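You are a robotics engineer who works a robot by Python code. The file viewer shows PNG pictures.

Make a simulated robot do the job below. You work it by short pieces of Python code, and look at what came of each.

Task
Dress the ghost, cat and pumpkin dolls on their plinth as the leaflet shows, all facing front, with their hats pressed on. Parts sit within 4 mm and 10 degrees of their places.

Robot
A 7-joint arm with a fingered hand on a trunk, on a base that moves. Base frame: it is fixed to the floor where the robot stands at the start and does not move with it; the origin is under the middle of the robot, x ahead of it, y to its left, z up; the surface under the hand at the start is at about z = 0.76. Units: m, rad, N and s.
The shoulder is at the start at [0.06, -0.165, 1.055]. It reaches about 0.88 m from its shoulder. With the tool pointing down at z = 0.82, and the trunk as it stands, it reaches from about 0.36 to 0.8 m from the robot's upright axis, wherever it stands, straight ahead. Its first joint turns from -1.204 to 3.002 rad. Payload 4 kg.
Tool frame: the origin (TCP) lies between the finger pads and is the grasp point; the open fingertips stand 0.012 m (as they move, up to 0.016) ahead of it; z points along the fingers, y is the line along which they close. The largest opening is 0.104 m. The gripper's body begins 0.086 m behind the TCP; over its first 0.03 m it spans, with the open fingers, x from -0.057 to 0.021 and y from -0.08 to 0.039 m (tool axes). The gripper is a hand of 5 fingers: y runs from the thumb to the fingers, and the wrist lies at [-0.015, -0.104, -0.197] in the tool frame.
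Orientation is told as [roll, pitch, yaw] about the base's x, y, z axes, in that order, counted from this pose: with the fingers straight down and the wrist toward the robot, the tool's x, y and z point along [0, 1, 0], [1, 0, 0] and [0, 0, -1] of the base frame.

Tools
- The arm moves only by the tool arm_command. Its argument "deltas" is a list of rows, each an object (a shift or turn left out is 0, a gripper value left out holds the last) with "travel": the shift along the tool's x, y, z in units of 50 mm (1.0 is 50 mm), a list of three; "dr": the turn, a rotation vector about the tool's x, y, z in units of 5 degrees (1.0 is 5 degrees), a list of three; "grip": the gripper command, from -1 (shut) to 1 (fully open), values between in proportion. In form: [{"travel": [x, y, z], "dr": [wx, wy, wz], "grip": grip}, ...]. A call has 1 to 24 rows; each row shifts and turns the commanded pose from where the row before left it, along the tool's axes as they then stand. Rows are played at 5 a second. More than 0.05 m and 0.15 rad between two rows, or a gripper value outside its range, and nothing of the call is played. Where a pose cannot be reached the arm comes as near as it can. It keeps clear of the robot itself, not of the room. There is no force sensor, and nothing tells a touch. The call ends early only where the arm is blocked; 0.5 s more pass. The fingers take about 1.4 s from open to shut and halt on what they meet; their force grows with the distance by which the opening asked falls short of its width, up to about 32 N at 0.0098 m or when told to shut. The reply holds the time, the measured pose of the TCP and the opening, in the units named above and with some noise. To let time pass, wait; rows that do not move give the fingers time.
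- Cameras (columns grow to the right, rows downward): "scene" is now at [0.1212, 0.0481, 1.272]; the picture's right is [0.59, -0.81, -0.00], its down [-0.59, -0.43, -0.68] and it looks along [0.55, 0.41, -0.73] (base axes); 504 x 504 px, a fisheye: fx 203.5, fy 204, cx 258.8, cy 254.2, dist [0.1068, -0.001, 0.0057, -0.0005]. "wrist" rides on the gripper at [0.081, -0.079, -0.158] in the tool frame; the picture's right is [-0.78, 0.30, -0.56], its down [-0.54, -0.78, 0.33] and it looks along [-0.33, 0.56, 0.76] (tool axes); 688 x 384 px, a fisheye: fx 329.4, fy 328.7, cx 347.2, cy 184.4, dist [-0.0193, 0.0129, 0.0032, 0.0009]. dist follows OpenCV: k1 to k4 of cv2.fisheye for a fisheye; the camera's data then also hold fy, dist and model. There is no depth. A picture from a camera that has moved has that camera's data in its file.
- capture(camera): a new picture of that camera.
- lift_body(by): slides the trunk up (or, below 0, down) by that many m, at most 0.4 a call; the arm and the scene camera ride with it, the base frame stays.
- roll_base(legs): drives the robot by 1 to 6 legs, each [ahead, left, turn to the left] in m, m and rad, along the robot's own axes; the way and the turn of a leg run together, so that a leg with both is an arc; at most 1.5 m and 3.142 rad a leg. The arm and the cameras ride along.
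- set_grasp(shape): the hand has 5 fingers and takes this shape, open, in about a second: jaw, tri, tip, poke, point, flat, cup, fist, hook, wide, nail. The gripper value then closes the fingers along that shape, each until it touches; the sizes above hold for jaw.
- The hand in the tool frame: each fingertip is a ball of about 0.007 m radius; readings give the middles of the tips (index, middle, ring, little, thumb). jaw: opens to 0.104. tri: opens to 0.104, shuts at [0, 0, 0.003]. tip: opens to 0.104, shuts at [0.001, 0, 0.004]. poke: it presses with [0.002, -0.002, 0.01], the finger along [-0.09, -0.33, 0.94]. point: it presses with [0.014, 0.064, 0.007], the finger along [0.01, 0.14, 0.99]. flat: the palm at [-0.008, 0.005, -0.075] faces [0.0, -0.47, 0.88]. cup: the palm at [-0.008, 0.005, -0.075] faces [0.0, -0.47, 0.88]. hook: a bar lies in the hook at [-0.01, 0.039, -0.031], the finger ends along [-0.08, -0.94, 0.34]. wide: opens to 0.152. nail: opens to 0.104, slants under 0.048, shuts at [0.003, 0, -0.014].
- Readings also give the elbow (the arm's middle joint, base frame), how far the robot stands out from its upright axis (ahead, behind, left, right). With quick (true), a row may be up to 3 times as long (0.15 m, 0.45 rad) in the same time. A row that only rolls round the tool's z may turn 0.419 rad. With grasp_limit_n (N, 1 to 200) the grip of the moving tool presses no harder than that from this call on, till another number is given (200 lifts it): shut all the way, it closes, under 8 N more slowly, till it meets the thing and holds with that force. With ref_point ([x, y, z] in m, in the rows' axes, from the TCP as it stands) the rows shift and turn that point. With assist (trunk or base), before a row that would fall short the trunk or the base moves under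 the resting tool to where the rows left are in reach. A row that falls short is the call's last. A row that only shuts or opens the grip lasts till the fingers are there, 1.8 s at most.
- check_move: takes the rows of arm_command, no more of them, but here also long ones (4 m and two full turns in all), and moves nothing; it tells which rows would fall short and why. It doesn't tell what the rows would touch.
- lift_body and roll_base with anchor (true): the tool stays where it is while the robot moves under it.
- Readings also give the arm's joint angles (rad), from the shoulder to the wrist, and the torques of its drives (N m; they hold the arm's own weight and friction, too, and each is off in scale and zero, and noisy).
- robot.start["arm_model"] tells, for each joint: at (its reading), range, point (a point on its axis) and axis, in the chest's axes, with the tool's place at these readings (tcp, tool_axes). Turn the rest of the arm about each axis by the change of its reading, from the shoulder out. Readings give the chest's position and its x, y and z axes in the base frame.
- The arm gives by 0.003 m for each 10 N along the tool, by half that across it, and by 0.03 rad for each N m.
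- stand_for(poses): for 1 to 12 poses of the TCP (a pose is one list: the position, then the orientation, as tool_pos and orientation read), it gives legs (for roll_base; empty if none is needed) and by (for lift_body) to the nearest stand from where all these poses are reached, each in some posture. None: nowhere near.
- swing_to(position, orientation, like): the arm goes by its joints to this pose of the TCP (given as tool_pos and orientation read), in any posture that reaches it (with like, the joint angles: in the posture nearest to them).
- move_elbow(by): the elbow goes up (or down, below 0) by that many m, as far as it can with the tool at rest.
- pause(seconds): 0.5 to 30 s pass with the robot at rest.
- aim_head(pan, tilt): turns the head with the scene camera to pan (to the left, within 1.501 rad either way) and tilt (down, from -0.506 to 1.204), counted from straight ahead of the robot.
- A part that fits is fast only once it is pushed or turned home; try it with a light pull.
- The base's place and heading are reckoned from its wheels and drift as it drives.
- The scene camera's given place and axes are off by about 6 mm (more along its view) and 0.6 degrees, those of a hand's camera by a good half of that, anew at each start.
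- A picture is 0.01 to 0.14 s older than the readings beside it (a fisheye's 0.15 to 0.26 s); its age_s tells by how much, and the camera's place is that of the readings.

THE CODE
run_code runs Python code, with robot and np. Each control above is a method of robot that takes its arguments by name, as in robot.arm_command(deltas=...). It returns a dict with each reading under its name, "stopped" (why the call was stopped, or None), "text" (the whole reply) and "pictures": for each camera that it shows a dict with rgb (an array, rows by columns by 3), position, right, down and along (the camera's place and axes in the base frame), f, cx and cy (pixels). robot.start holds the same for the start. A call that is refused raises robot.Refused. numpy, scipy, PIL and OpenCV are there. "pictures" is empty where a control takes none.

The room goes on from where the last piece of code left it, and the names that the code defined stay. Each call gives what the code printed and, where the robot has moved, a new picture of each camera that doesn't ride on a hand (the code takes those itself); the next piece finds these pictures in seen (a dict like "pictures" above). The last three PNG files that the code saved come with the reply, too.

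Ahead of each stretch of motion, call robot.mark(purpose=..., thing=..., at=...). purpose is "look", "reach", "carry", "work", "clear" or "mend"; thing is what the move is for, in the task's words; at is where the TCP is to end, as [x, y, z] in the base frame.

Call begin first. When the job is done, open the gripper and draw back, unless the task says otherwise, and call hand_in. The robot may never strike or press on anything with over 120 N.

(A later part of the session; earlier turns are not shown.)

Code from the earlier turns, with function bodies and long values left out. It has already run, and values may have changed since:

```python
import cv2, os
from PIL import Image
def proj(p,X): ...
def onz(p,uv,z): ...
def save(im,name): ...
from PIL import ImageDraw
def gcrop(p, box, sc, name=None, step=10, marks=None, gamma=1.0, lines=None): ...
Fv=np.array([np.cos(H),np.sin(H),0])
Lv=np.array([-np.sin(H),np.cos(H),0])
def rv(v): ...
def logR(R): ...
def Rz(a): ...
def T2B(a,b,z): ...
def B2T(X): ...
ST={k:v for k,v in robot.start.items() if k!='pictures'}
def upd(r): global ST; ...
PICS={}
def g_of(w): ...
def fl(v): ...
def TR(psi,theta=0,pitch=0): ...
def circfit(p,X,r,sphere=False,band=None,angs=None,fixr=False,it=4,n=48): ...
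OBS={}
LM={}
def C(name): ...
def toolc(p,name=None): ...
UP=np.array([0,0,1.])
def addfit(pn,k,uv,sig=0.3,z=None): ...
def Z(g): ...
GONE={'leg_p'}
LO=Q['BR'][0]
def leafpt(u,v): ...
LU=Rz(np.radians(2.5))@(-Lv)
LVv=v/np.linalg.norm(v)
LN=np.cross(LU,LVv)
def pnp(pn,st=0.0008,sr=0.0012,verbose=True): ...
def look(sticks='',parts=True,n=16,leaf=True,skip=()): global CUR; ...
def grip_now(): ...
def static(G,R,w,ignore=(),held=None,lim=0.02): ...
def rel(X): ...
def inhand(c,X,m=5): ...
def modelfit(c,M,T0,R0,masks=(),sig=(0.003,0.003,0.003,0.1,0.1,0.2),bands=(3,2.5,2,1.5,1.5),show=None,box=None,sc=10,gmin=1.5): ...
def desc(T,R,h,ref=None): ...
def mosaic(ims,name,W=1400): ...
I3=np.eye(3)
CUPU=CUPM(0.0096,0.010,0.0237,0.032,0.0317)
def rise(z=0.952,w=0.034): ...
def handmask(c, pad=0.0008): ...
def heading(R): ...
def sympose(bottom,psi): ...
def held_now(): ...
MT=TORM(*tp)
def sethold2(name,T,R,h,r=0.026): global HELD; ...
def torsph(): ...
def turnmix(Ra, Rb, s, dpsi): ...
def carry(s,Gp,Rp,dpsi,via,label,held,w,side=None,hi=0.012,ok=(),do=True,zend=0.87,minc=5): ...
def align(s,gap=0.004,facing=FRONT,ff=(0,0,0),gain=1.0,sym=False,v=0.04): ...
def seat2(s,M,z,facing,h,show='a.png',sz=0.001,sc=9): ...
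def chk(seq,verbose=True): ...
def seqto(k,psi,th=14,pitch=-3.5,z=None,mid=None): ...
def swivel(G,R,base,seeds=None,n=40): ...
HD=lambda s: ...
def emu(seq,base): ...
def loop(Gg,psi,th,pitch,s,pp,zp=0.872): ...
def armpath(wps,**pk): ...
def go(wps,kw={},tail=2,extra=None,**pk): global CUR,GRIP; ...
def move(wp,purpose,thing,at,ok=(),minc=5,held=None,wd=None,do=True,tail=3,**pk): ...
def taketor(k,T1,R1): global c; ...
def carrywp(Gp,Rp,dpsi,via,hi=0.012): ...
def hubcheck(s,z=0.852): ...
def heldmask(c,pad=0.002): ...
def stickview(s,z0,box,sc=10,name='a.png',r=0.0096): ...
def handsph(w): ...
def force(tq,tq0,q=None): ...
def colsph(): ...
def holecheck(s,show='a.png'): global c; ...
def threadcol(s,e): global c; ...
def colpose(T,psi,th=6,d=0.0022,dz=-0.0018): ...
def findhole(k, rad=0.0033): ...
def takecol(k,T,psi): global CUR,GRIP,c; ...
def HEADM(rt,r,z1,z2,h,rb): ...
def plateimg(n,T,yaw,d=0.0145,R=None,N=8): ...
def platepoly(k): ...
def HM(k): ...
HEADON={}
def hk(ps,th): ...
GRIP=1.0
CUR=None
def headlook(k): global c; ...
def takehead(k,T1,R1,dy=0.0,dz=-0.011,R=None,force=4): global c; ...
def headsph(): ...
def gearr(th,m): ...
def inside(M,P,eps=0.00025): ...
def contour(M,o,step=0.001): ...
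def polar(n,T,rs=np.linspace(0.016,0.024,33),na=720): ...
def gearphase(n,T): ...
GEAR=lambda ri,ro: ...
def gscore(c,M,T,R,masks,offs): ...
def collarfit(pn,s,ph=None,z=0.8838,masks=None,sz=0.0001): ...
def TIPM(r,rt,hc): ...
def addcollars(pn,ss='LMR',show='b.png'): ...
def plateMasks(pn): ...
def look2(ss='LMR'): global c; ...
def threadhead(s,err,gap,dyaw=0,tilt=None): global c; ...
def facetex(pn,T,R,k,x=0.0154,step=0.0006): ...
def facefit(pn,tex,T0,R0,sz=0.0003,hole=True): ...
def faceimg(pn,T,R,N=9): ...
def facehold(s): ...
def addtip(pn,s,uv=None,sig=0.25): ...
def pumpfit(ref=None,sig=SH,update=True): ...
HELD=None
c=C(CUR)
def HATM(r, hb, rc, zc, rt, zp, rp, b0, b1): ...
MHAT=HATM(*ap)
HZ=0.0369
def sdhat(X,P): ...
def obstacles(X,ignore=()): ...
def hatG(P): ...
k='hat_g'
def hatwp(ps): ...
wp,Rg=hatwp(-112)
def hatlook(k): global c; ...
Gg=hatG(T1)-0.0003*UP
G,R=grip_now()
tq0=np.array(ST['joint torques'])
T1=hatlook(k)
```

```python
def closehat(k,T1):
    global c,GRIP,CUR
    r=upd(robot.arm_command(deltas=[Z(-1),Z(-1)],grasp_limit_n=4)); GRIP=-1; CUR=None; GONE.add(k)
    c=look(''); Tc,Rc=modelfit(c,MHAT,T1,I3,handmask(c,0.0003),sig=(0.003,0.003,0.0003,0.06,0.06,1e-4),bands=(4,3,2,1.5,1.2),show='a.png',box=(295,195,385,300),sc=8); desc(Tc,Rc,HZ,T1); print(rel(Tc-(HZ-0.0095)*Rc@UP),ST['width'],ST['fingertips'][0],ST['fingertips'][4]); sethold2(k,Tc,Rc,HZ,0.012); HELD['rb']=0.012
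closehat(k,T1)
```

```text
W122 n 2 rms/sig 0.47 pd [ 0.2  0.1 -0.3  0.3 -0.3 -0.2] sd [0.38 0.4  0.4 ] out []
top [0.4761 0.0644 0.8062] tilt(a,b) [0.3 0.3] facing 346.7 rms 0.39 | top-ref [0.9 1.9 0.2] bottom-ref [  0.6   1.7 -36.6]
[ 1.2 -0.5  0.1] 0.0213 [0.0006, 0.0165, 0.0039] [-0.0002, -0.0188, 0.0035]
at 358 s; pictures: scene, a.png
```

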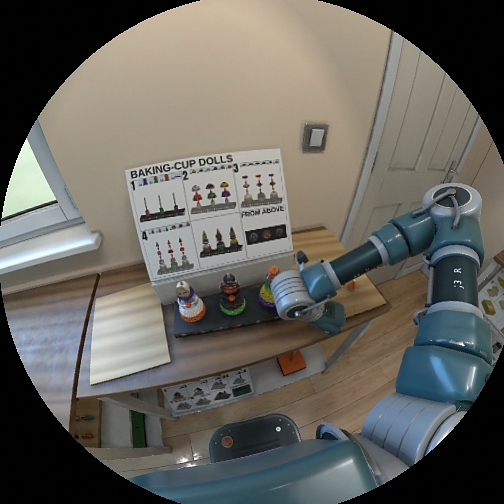

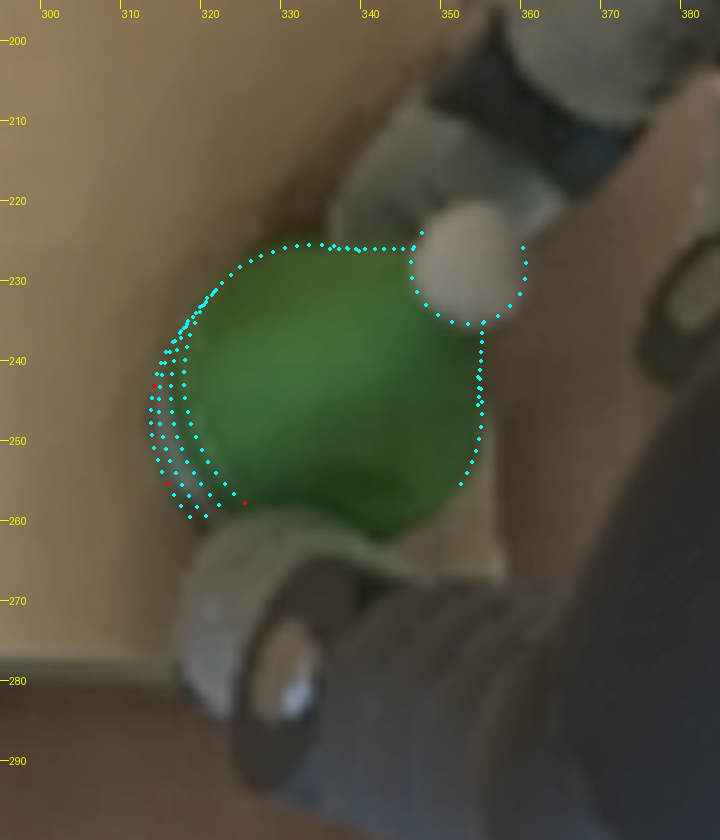

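```python
def hatsph():
    S=np.array([[0,0,0,0.004],[0,0,-0.016,0.008],[0,0,-0.027,0.012]]); S[:,:3]=HELD['top']+S[:,:3]@HELD['R'].T; return S
def hatfit(s,update=True,sig=(0.001,0.001,0.0002,0.04,0.04,1e-4),show='a.png',bands=(2.5,2,1.5,1.2)):
    t,Rt=toolc(PICS[CUR],CUR); c=C(CUR); T0=t+Rt@HELD['top']; R0=Rt@HELD['R']
    Tc,Rc=modelfit(c,MHAT,T0,R0,[handmask(c,0.0003)[i] for i in range(11)],sig=sig,bands=bands,show=show,box=(290,195,385,300),sc=8); desc(Tc,Rc,HZ,LM['tip'+s]); print('  slip',np.round(B2T(Tc-T0)*1e3,1),'rot',np.degrees(B2T(logR(Rc@R0.T))).round(1),ST['width'])
    if update: sethold2(HELD['name'],Tc,Rc,HZ,0.012); HELD['rb']=0.012
    return Tc,Rc,B2T(Tc-HZ*Rc@UP-LM['tip'+s])
Gp,Rp=sympose(LM['tipL']+0.0078*UP,-92); G,R=grip_now(); dp=heading(Rp)-heading(R)
via=[(G+0.06*UP,0.0),(T2B(0.495,0.08,0.90),0.15),(T2B(0.535,0.14,0.957),0.45),(T2B(0.56,0.29,0.96),0.85),(Gp+0.014*UP-0.035*Lv,0.98)]
wp=carrywp(Gp,Rp,dp,via,0.009); r=chk([(g,R_) for g,R_,_ in wp]+[(Gp-0.03*UP,Rp)]); assert 'every row' in r['text']
move(wp,'carry','green hat',np.r_[Gp[:2],0.922],held=hatsph(),wd=0.024,ok=['stickL','dollplateL'],v=0.24,acc=0.4,blend=0.02)
look2('L'); Tc,Rc,e=hatfit('L'); save(c['rgb'],'c.png')
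```

```text
every row is in reach
clearance mm,row,sphere: {'table': (1, 0.0, 69), 'stickL': (3, 14.0, 69), 'dollplateL': (10, 14.0, 69), 'dollL7': (17, 14.0, 69)}
arm {'dollR7': (58, 27), 'dollplateR': (51, 27)} q end [ 2.18 -0.1  -1.94  1.6  -1.19  1.83  0.02] 0.0
14 rows; every row is in reach
rows [17] G at [0.5744 0.402  0.941 ] err mm [ 1.9  1.5 -0.2] w 0.0191 q [ 2.09 -0.07 -1.86  1.62 -1.26  1.92  0.07] elbow [0.47 0.2  1.22]
W123 n 26 rms/sig 0.22 pd [ 0.6 -2.2  0.1  0.7 -0.1 -0.3] sd [0.21 0.13 0.17] out []
L collar off [1.2 1.5 0. ] 0.39 | W123 n 27 rms/sig 1.60 pd [ 0.6 -2.3  0.1  0.8  0.1 -0.2] sd [0.21 0.13 0.17] out [('clL', [10.0, -6.0])]
top [0.5764 0.4001 0.9686] tilt(a,b) [-0.6  0.5] facing 6.4 rms 0.44 | top-ref [ 2.7 -1.  44.6] bottom-ref [ 3.1 -1.3  7.7]
  slip [ 0.6 -0.2  0.1] rot [-0.5 -0.8 -0. ] 0.0191
at 362 s; pictures: scene, b.png, a.png, c.png
```

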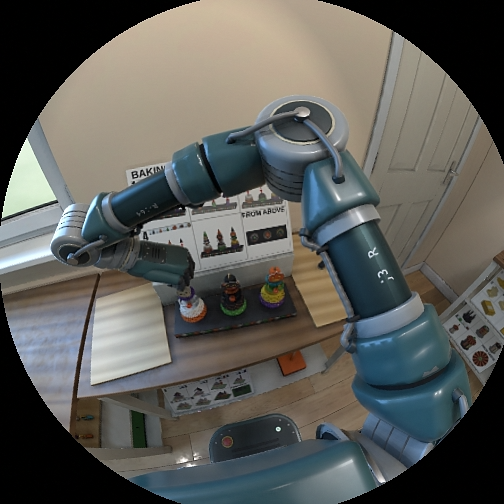

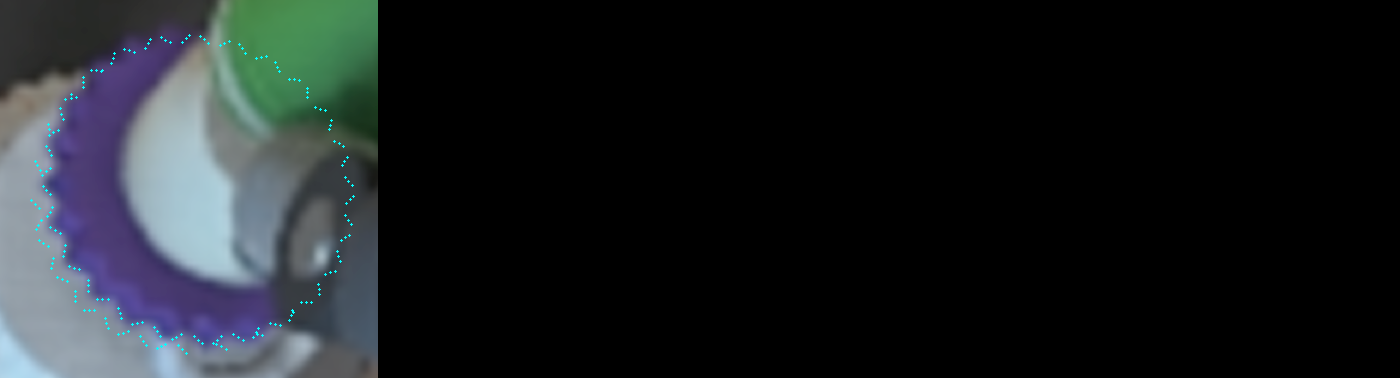

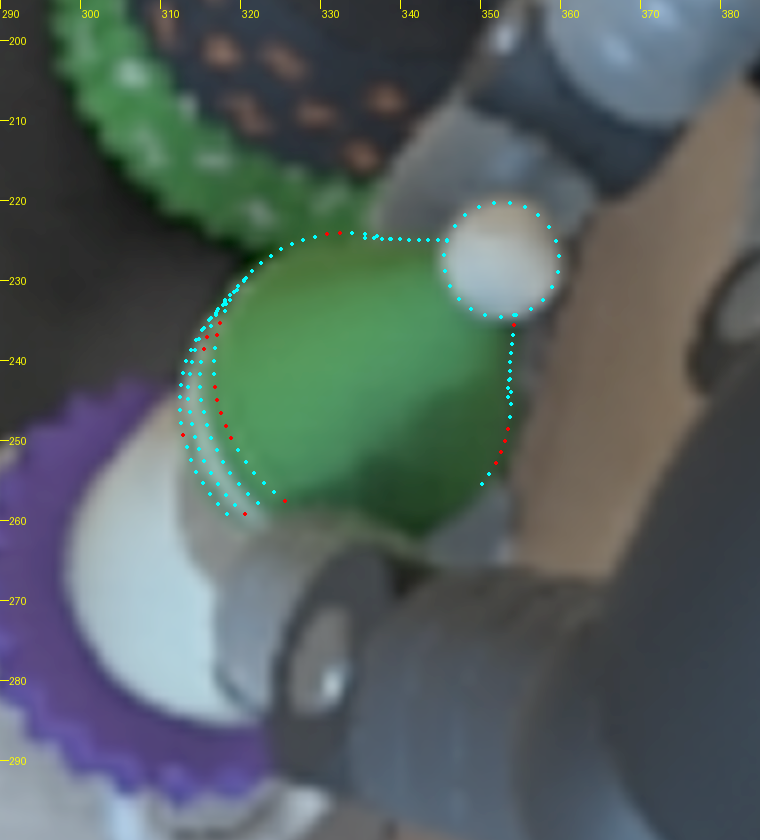

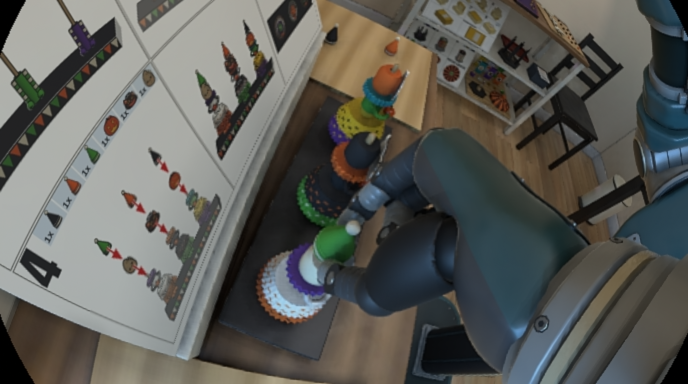

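```python
OBS.pop((CUR,'clL')); pnp(CUR); c=C(CUR)
def headcheck(s,show=None):
    c=C(CUR); T0=np.r_[LM['tip'+s][:2],0.9128]; t,Rt=toolc(PICS[CUR],CUR); ms=handmask(c,0.0005)
    if HELD: P,_=contour(MHAT,(Rt@HELD['R']).T@(c['position']-held_now())); ms=ms+[cv2.convexHull(proj(c,held_now()+1.08*P@(Rt@HELD['R']).T).astype(np.float32))[:,0]]
    Tc,Rc=modelfit(c,HM(HEADON[s])[:3],T0,I3,ms,sig=(0.002,0.002,0.0001,1e-4,1e-4,1e-4),bands=(2,1.5,1.2),show=show,sc=8); print('head off',np.round(B2T(Tc-T0)*1e3,1),round(modelfit.rms,2)); return B2T(Tc-T0)
Tc,Rc,e=hatfit('L',show=None); headcheck('L')
align('L',0.0048,sym=True,gain=0.9); c=look(''); Tc,Rc,e=hatfit('L'); ho=headcheck('L','b.png'); TQ0=np.array(ST['joint torques'])
```

```text
W123 n 26 rms/sig 0.22 pd [ 0.6 -2.2  0.1  0.7 -0.1 -0.3] sd [0.21 0.13 0.17] out []
top [0.5764 0.4002 0.9687] tilt(a,b) [-0.6  0.5] facing 6.4 rms 0.44 | top-ref [ 2.8 -0.9 44.6] bottom-ref [ 3.1 -1.2  7.7]
  slip [0.  0.  0.1] rot [-0.  0. -0.] 0.0191
head off [-0.5  0.2  0. ] 0.22
rows [5] G at [0.5716 0.4019 0.9395] err mm [-0.1  1.1  1.1] w 0.0191 q [ 2.05 -0.05 -1.81  1.62 -1.29  1.95  0.09] elbow [0.48 0.19 1.21]
W124 n 24 rms/sig 0.21 pd [-0.  -0.9 -0.6 -0.7  0.4 -0.1] sd [0.22 0.14 0.18] out []
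top [0.5735 0.401  0.9667] tilt(a,b) [0.8 0.9] facing 6.5 rms 0.53 | top-ref [-0.2 -0.  42.7] bottom-ref [-0.7 -0.6  5.8]
  slip [0.  0.1 0.1] rot [-1.  1.  0.] 0.0191
head off [-0.5  0.1  0. ] 0.29
at 363 s; pictures: scene, a.png, b.png
```

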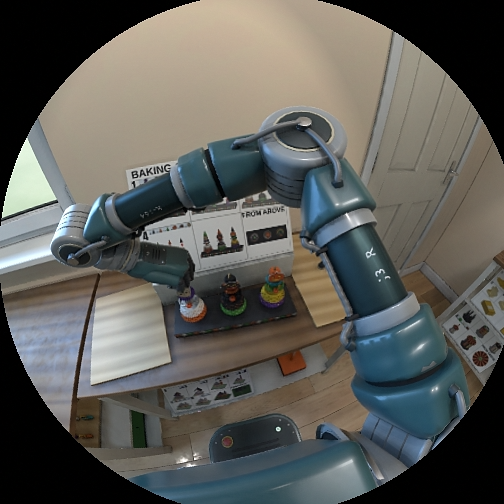

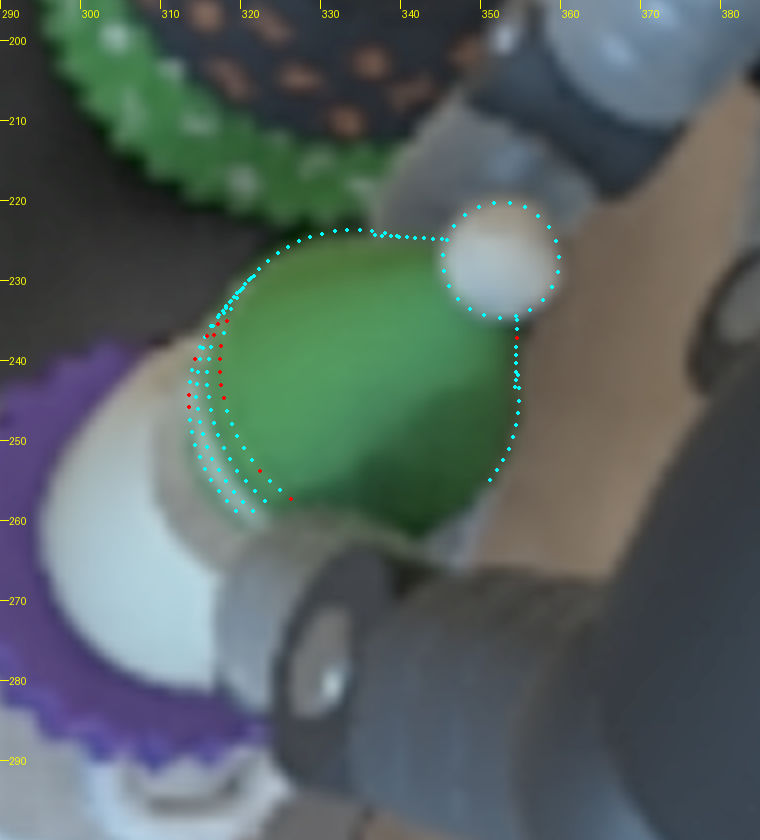

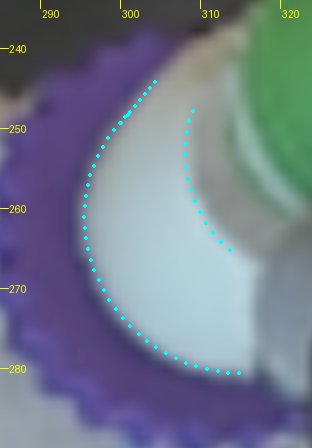

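```python
def pom(pn=None):
    pn=pn or CUR; c=C(pn); g=cv2.GaussianBlur(c['rgb'].astype(np.float32).min(2),(0,0),3); x,y=(353,226); w=g[y-9:y+10,x-9:x+10]
    X=pom.guess if pom.guess is not None else held_now()
    for it in range(3): X=circfit(c,X,0.0039,True)[0]
    return X,proj(c,X)
pom.guess=None
def hatstate(s,tq0,show='b.png',prev=None):
    """height of the hat from its pompom (taken to be on the stick's axis), slip in the fingers, force"""
    global c
    c=look(''); t,Rt=toolc(PICS[CUR],CUR); T0=t+Rt@HELD['top']
    Tc,Rc=modelfit(c,MHAT,T0,Rt@HELD['R'],[handmask(c,0.0003)[i] for i in range(11)],sig=(0.003,0.003,0.003,0.05,0.05,1e-4),bands=(4,3,2,1.5,1.2),show='a.png',box=(290,195,385,300),sc=8)
    out=[]
    for X,h in ((Tc,HZ),(Tc-0.03*Rc@UP,HZ-0.03)):
        d=X-c['position']; a=LM['tip'+s]-c['position']; tt=(a[:2]@d[:2])/(d[:2]@d[:2]); Y=c['position']+tt*d; out.append('%.1f (side %.1f)'%((Y[2]-h-0.9128)*1e3,np.linalg.norm((Y-LM['tip'+s])[:2])*1e3))
    print('gap to head by pompom / base:',out,'| hand-side bottom',np.round(B2T(T0-HZ*Rt@HELD['R']@UP-np.r_[LM['tip'+s][:2],0.9128])*1e3,1),'pompom px',proj(c,Tc).round(1),'w',ST['width'],'rms %.2f'%modelfit.rms,'tilt',np.degrees(B2T(Rc@UP)[:2]).round(1))
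    force(ST['joint torques'],tq0); print(ST['fingertips'][0],ST['fingertips'][4])
    if prev is not None: mosaic([gcrop(x,(285,195,390,300),6.6,gamma=0.8) for x in (prev,c)],show)
print(proj(c,held_now()).round(1)); HELD['R']=toolc(PICS[CUR],CUR)[1].T@rv(np.radians(0.3)*Lv+np.radians(-0.4)*Fv)
G,R=grip_now(); c0=c; go([(G+0.0001*Fv+0.0003*Lv-0.011*UP,R,-1)],v=0.02,acc=0.08,blend=0.001,tail=3)
hatstate('L',TQ0,prev=c0)
```

```text
[352.6 227.5]
rows [7] G at [0.5696 0.4032 0.9276] err mm [-1.8  1.9 -0.4] w 0.0191 q [ 1.97 -0.04 -1.76  1.63 -1.36  2.    0.12] elbow [0.49 0.19 1.19]
W125 n 21 rms/sig 0.17 pd [ 1.6 -1.9  0.7 -0.  -0.7  0.2] sd [0.22 0.15 0.2 ] out []
gap to head by pompom / base: ['6.8 (side 0.4)', '6.0 (side 0.5)'] | hand-side bottom [-0.8 -0.4  6.3] pompom px [351.4 226.4] w 0.0191 rms 0.35 tilt [-0.3 -0.2]
F on hand (a,b,z) [ 0.8 -0.6 -1.2] res [-0.58 -1.25  0.04  0.02 -0.05  0.07  0.06] Jz [-0.39 -0.1  -0.21  0.1   0.06 -0.11 -0.02]
[0.0008, 0.0161, 0.0043] [0.0004, -0.018, 0.0027]
at 364 s; pictures: scene, a.png, b.png
```

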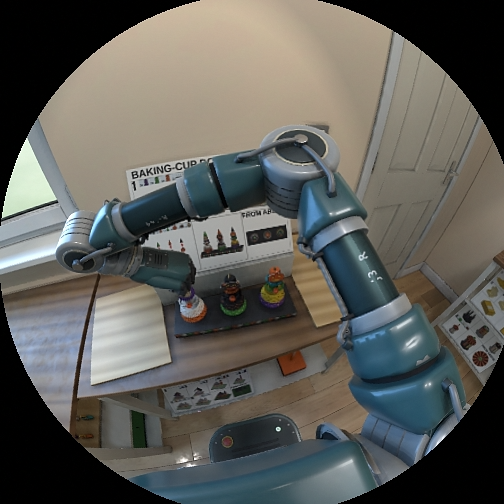

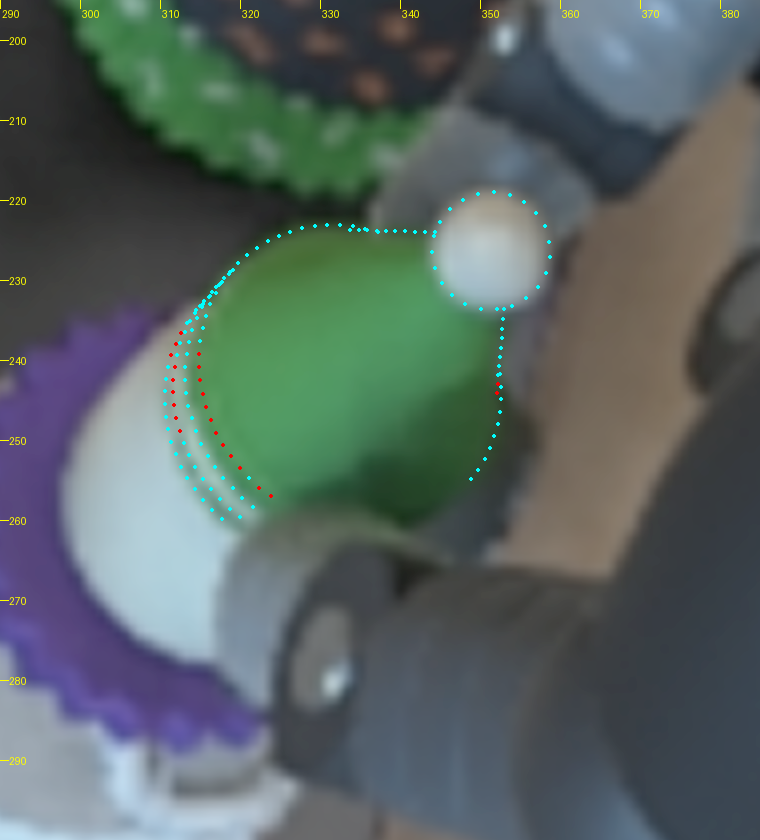

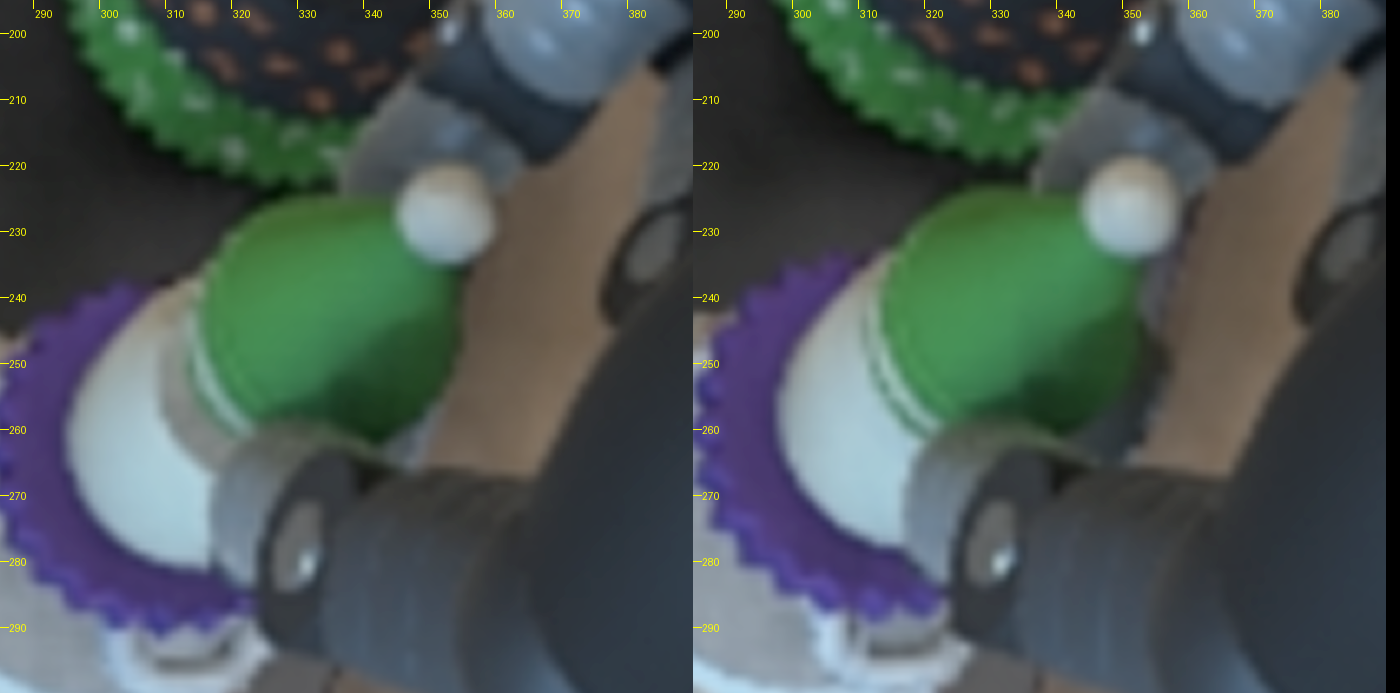

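```python
robot.mark(purpose='work',thing='green hat',at=fl(np.r_[LM['tipL'][:2],0.921])); TQ1=np.array(ST['joint torques'])
G,R=grip_now(); c0=c; go([(G+0.0013*Fv+0.0003*Lv-0.003*UP,R,-1),(G+0.0013*Fv+0.0003*Lv-0.0093*UP,R,-1)],v=0.012,acc=0.08,blend=0.001,tail=3,kw={'grasp_limit_n':12})
hatstate('L',TQ1,prev=c0)
```

```text
rows [8] G at [0.571  0.4033 0.9222] err mm [-1.2  2.1  3.2] w 0.0191 q [ 1.96 -0.05 -1.77  1.63 -1.36  2.    0.12] elbow [0.49 0.19 1.18]
W126 n 21 rms/sig 0.23 pd [ 0.1 -2.1  1.3  0.8 -0.2 -1.6] sd [0.21 0.15 0.2 ] out []
gap to head by pompom / base: ['4.8 (side 0.2)', '4.4 (side 0.2)'] | hand-side bottom [-1.1  0.2  1.5] pompom px [353.4 223.5] w 0.0191 rms 0.37 tilt [0.1 0.5]
F on hand (a,b,z) [-4.1 -2.3 12.2] res [ 1.47  0.37 -0.8   0.17  0.04 -0.08 -0.09] Jz [-0.39 -0.09 -0.21  0.09  0.06 -0.11 -0.02]
[0.0003, 0.0156, 0.0041] [-0.0005, -0.0159, 0.002]
at 366 s; pictures: scene, a.png, b.png
```

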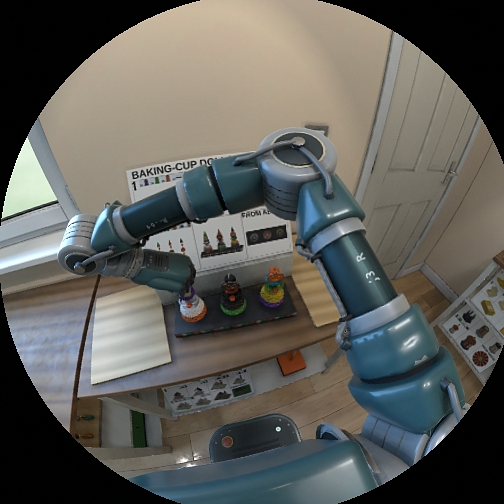

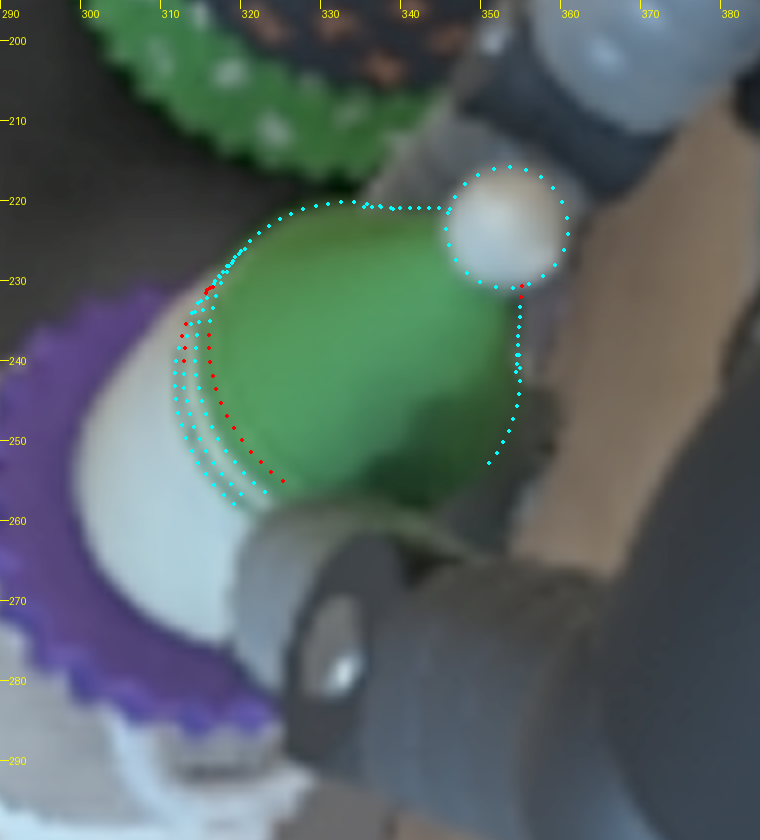

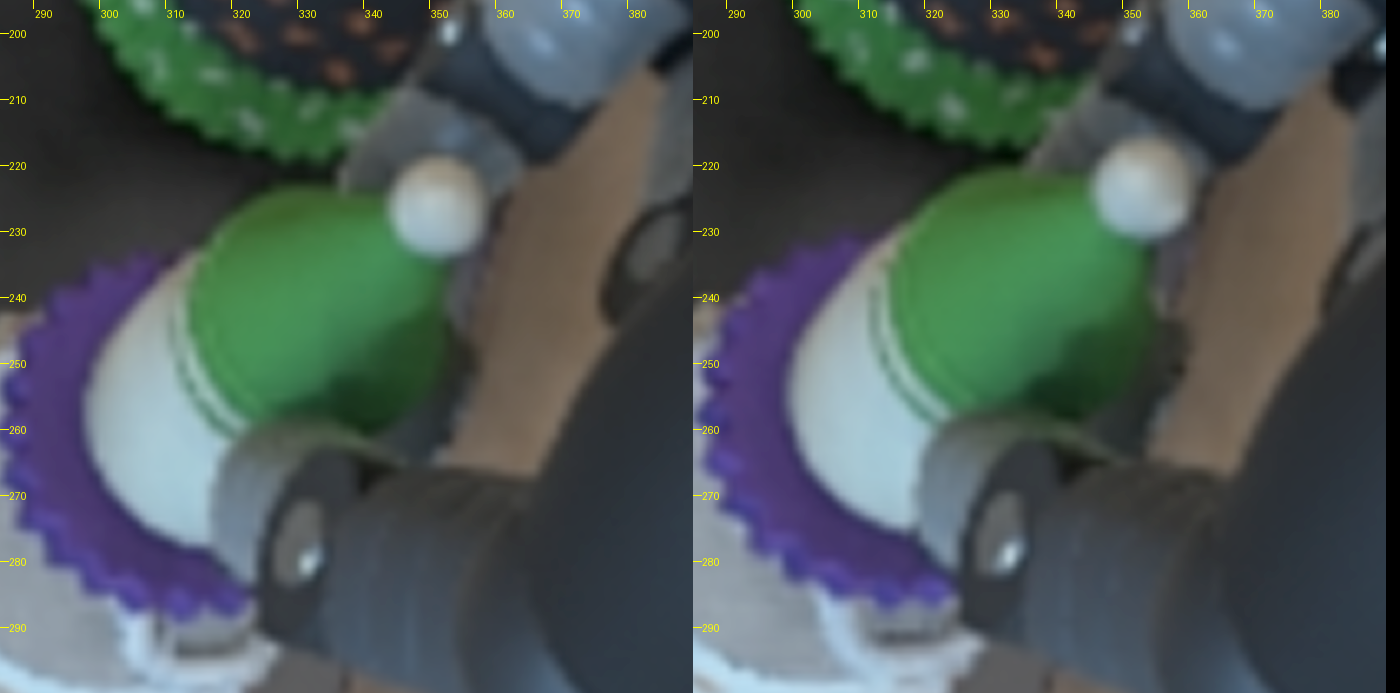

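```python
for k_ in ['lf26','lf27','lf28','lf32','lf33','lf34','lf35','lf36']: Y=LM[k_]-LO; print(k_,round(Y@LU,4),round(Y@LVv,4))
V=[]
X=LM['lf30']
for n in PICS:
    if n[0]!='W': continue
    c_=C(n); u=proj(c_,X); d=c_['position']-X
    if 40<u[0]<650 and 40<u[1]<340 and -d@c_['along']>0 and not inhand(c_,X,25): V.append((round(np.linalg.norm(d)/max(0.05,d@LN/np.linalg.norm(d)),3),n))
print(sorted(V)[:12])
```

```text
lf26 -0.2337 0.0537
lf27 -0.1962 0.0528
lf28 -0.1586 0.0515
lf32 -0.2344 0.0163
lf33 -0.196 0.0157
lf34 -0.1574 0.0143
lf35 -0.2525 0.0013
lf36 -0.1401 -0.0043
[(np.float64(0.204), 'W100'), (np.float64(0.22), 'W99'), (np.float64(0.248), 'W102'), (np.float64(0.255), 'W55'), (np.float64(0.257), 'W35'), (np.float64(0.257), 'W40'), (np.float64(0.258), 'W60'), (np.float64(0.271), 'W87'), (np.float64(0.272), 'W59'), (np.float64(0.274), 'W54'), (np.float64(0.275), 'W39'), (np.float64(0.276), 'W34')]
at 366 s; pictures: none, as the robot has not moved
```

```python
def leafcrop(ns,u0,u1,v0,v1,ppm):
    U,V_=np.meshgrid(np.arange(u0,u1,1/ppm),np.arange(v1,v0,-1/ppm)); A=[]
    for n in ns: uv=proj(C(n),leafpt(U,V_)).astype(np.float32); A.append(cv2.remap(PICS[n]['rgb'],uv[...,0],uv[...,1],cv2.INTER_CUBIC).astype(float))
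    A=np.mean([a/a.mean()*150 for a in A],0); A=A+0.8*(A-cv2.GaussianBlur(A,(0,0),ppm*0.0006)); return np.clip(255*(np.clip(A,0,255)/255)**0.8,0,255).astype(np.uint8)
FIN=leafcrop(['W100','W99','W102','W55','W60'],-0.262,-0.13,-0.012,0.082,10000)
gcrop(FIN,(0,0,FIN.shape[1],FIN.shape[0]),1,name='a.png',step=50);
```

```text
at 366 s; pictures: a.png
```

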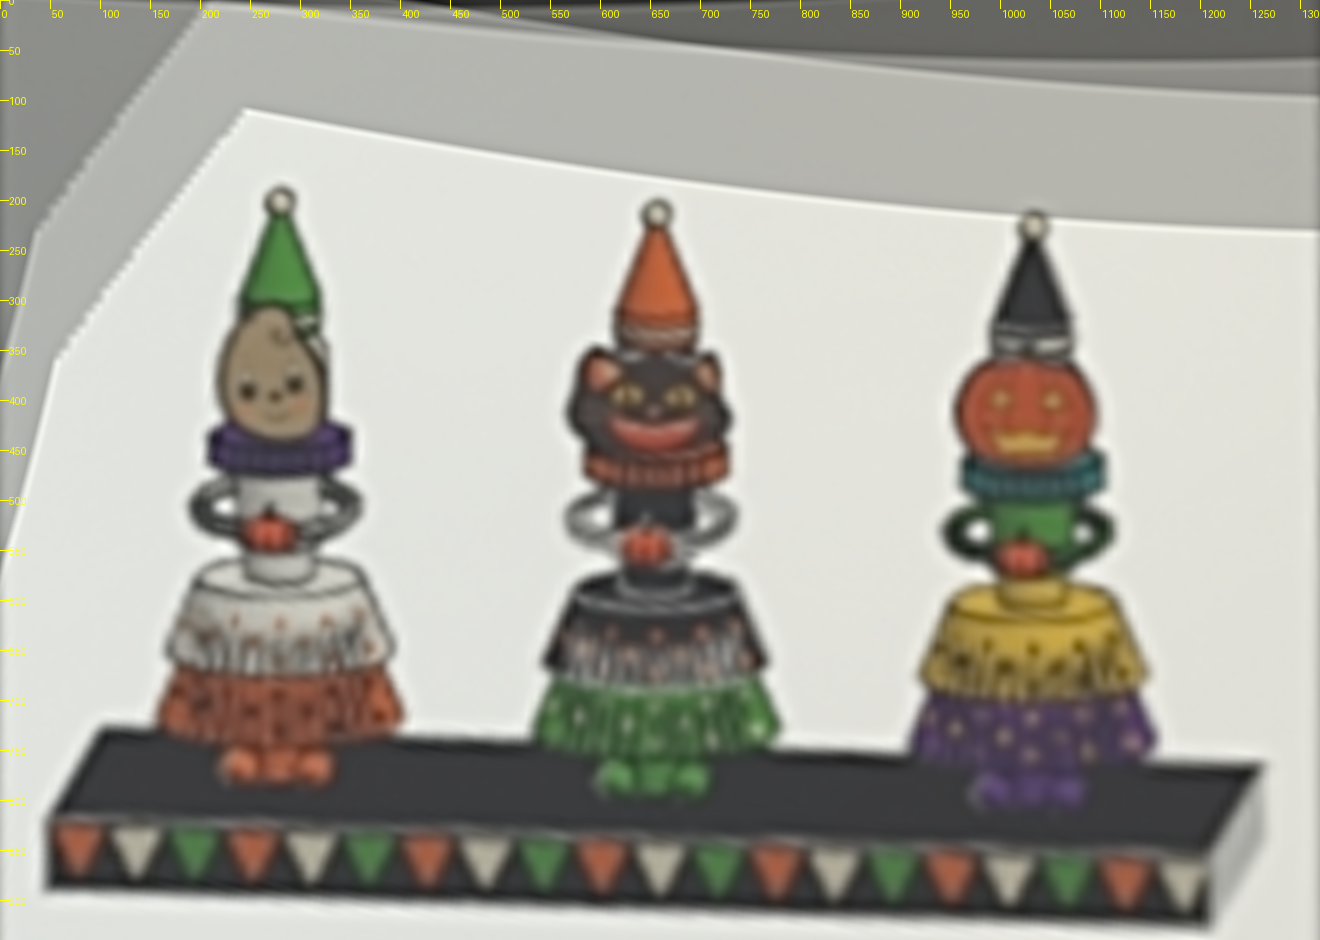

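```python
def pulltest(s,up,tq,n=2):
    global CUR,GRIP
    G,R=grip_now(); c0=c; rows=[Z(-1)]+[{'travel':[float(x) for x in R.T@UP*up/4/0.05],'dr':[0,0,0],'grip':-1}]*4+[Z(-1)]*2
    r=upd(robot.arm_command(deltas=rows,grasp_limit_n=n)); CUR=None; GRIP=-1
    hatstate(s,tq,prev=c0); print('hand rose',round((grip_now()[0]-G)[2]*1e3,1))
pulltest('L',0.007,TQ1)
```

```text
W127 n 21 rms/sig 0.14 pd [ 0.5 -1.3 -0.3  0.2  0.1 -0.5] sd [0.21 0.15 0.2 ] out []
gap to head by pompom / base: ['4.6 (side 0.2)', '3.8 (side 0.5)'] | hand-side bottom [-0.8  0.3  2.6] pompom px [353.  224.7] w 0.0183 rms 0.32 tilt [-0.7  0.1]
F on hand (a,b,z) [-2.1  0.3 -2. ] res [-0.55  0.6   0.52  0.28 -0.04  0.01 -0.06] Jz [-0.39 -0.09 -0.21  0.09  0.06 -0.11 -0.02]
[0.0003, 0.0171, 0.0045] [-0.0005, -0.0184, 0.0028]
hand rose 1.1
at 367 s; pictures: scene, a.png, b.png
```

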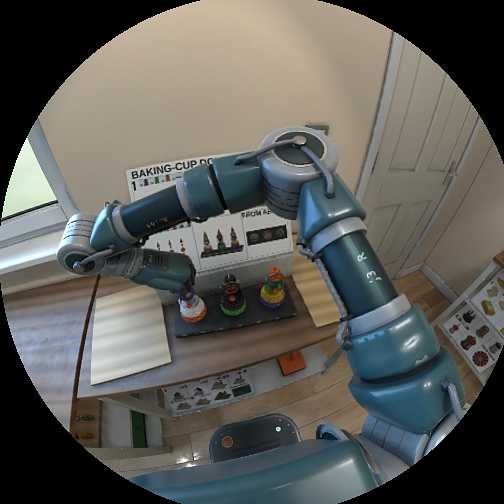

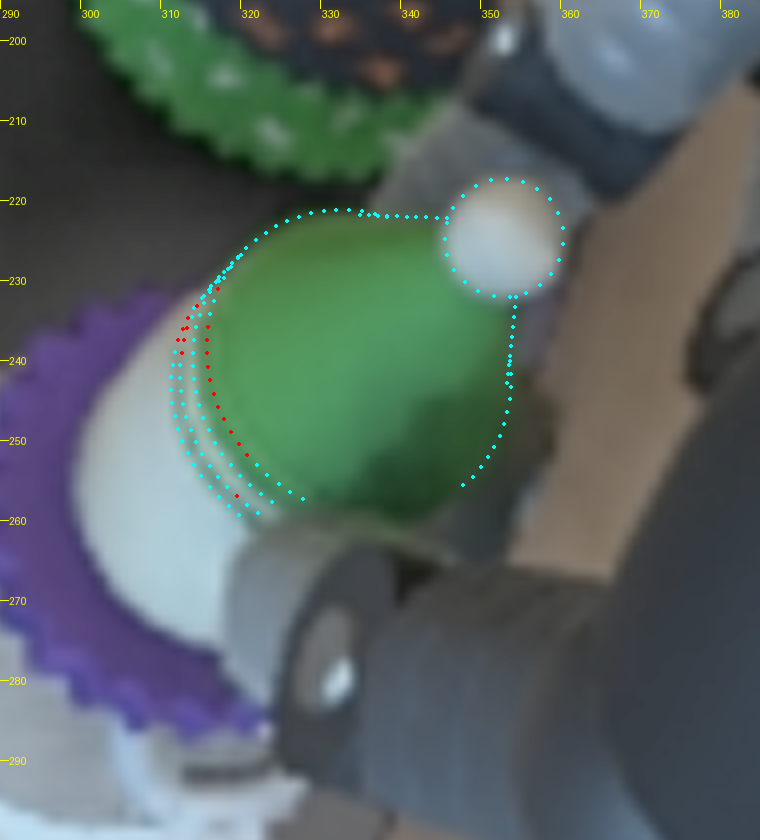

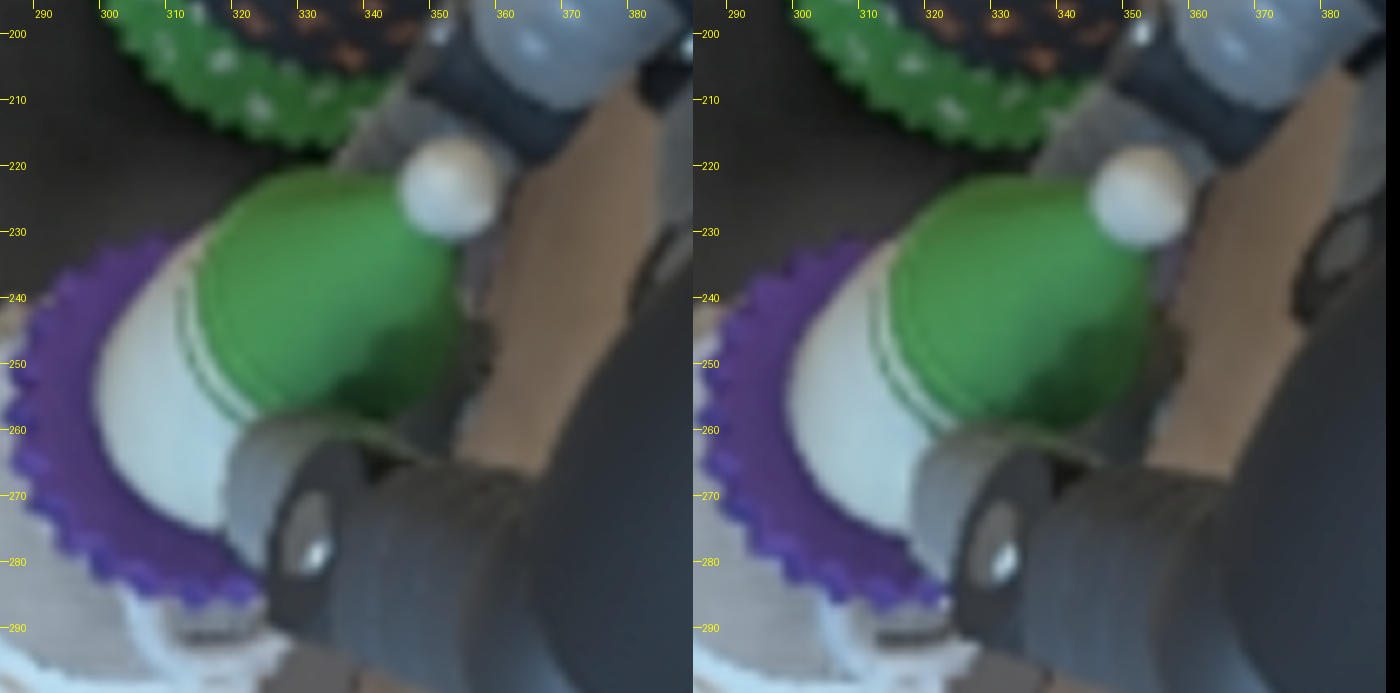

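```python
pulltest('L',0.005,TQ1)
```

```text
W128 n 22 rms/sig 0.16 pd [ 0.8 -1.6 -0.3  0.2 -0.3  0.1] sd [0.22 0.15 0.2 ] out []
gap to head by pompom / base: ['4.3 (side 0.2)', '4.0 (side 0.5)'] | hand-side bottom [-0.  -0.2  8.9] pompom px [349.6 230.1] w 0.0189 rms 0.38 tilt [-0.4  0.6]
F on hand (a,b,z) [-1.6 -0.5  1. ] res [-0.29 -0.51  0.06  0.13 -0.08  0.06 -0.1 ] Jz [-0.39 -0.1  -0.21  0.1   0.06 -0.11 -0.02]
[0.0003, 0.0171, 0.0045] [-0.0005, -0.0184, 0.0028]
hand rose 6.3
at 369 s; pictures: scene, a.png, b.png
```

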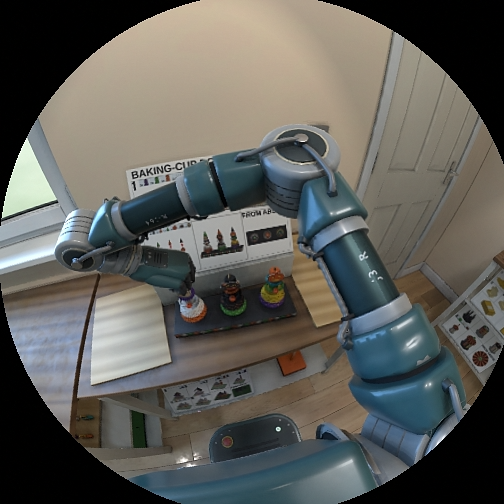

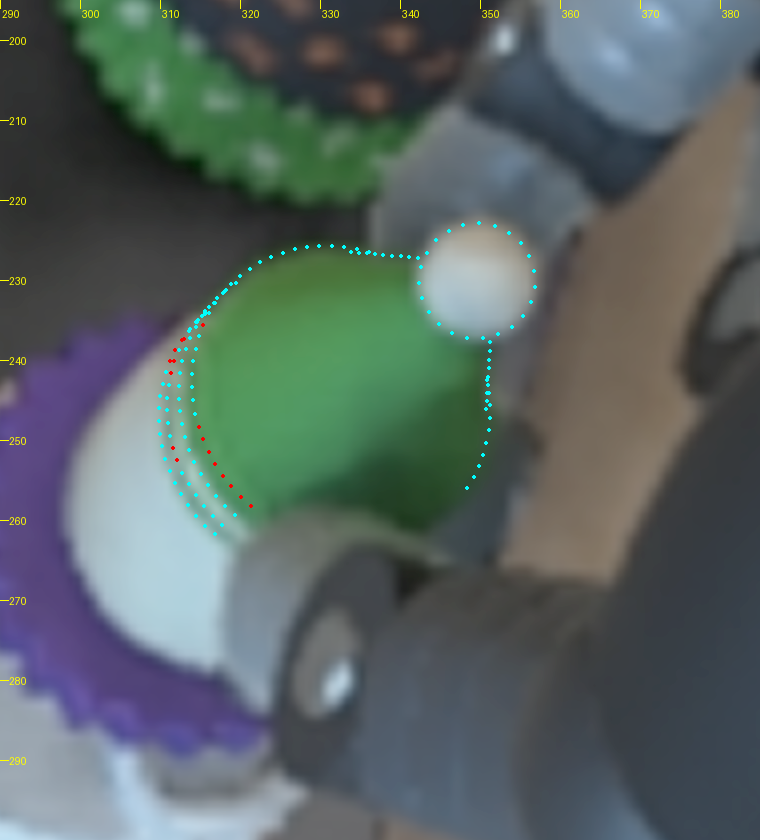

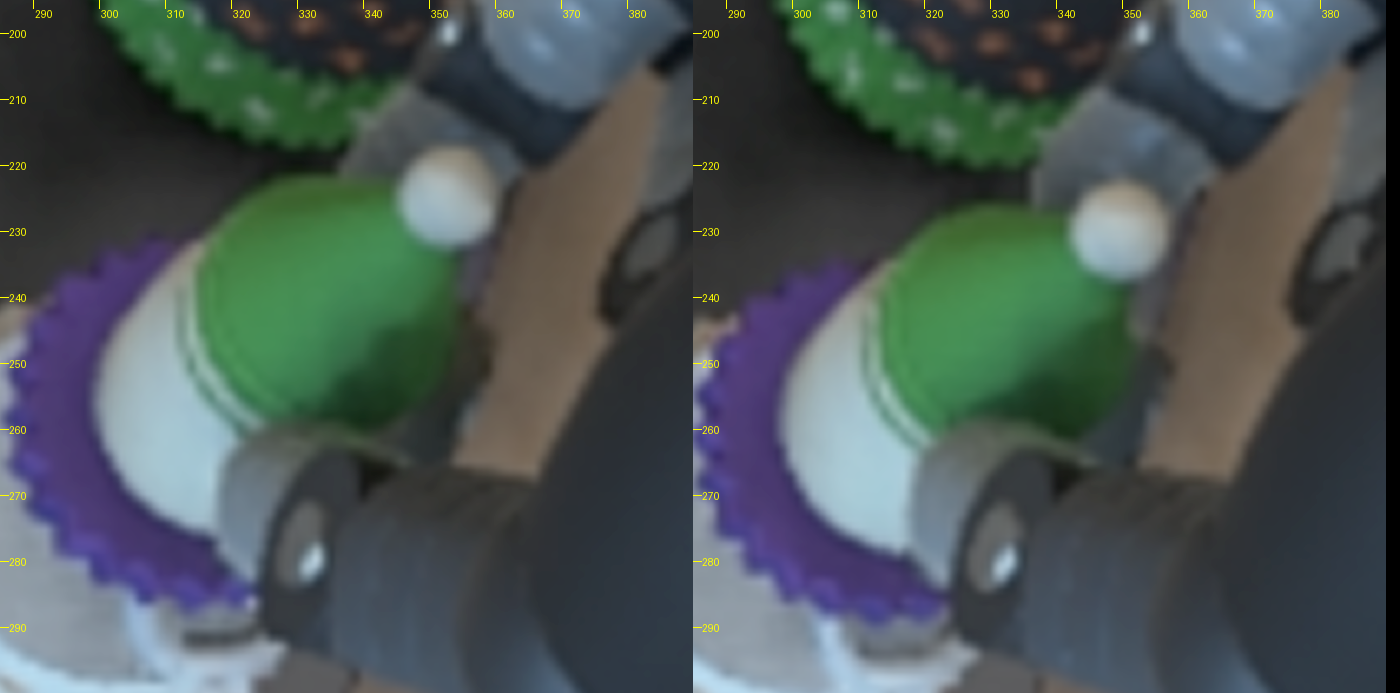

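```python
FIN2=leafcrop(['W100','W99','W102'],-0.262,-0.13,-0.012,0.082,10000); gF=cv2.GaussianBlur(FIN2.astype(np.float32).max(2),(0,0),1.5)
def oproj(X,p):
    s,az,el,x0,y0=p; r=np.array([np.sin(az),-np.cos(az),0]); f=np.array([np.cos(az),np.sin(az),0]); up=np.cos(el)*UP+np.sin(el)*f
    return np.c_[x0+s*X@r,y0-s*X@up]
def ocam(p): s,az,el=p[:3]; return 5*(-np.cos(el)*np.array([np.cos(az),np.sin(az),0])+np.sin(el)*UP)
def opts(M,z,b,p,R=Rz(np.pi)):
    P,_=contour(M,R.T@ocam(p),0.0007); return P@R.T+[0,b,z-0.782]
p=np.array([3450,np.radians(8),np.radians(14),657,791.])
CYC=[('cyl',0,0,-0.008,0,0.0203,0.0203)]
def allp(p):
    L=[]
    for b in (0.11,0,-0.11):
        X=opts(CYC,0.8838,b,p); L.append(X[(X[:,0]<-0.004)&((np.abs(X[:,1]-b)>0.017)|(X[:,2]<0.8838-0.782-0.007))])
        X=opts([('ring',0,0,-0.010,0.0237)],0.852,b,p); L.append(X[(X[:,0]<0)|(np.abs(X[:,1]-b)>0.016)])
    return np.vstack(L)
print([ (k_,B2T(LM[k_]).round(4)) for k_ in ('plFL','plFR','plBL','plBR')])
im=Image.fromarray(FIN2); dr=ImageDraw.Draw(im)
for b in (0.11,0,-0.11):
    for M,z in ((CYC,0.8838),(CUPU,0.852),(MT[:3],0.8757),(MHAT,0.9128+HZ+0.0043)):
        for x,y in oproj(opts(M,z,b,p),p): dr.ellipse([x-1,y-1,x+1,y+1],fill=(0,255,255))
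for x,y in oproj(np.array([[sx*0.054,sy*0.169,0] for sx in (1,-1) for sy in (1,-1)]),p): dr.ellipse([x-3,y-3,x+3,y+3],fill=(255,0,255))
im.save('a.png')
```

```text
[('plFL', array([0.5212, 0.4613, 0.7819])), ('plFR', array([0.5124, 0.1231, 0.7819])), ('plBL', array([0.6291, 0.4589, 0.7819])), ('plBR', array([0.6196, 0.1207, 0.7819]))]
at 369 s; pictures: a.png
```

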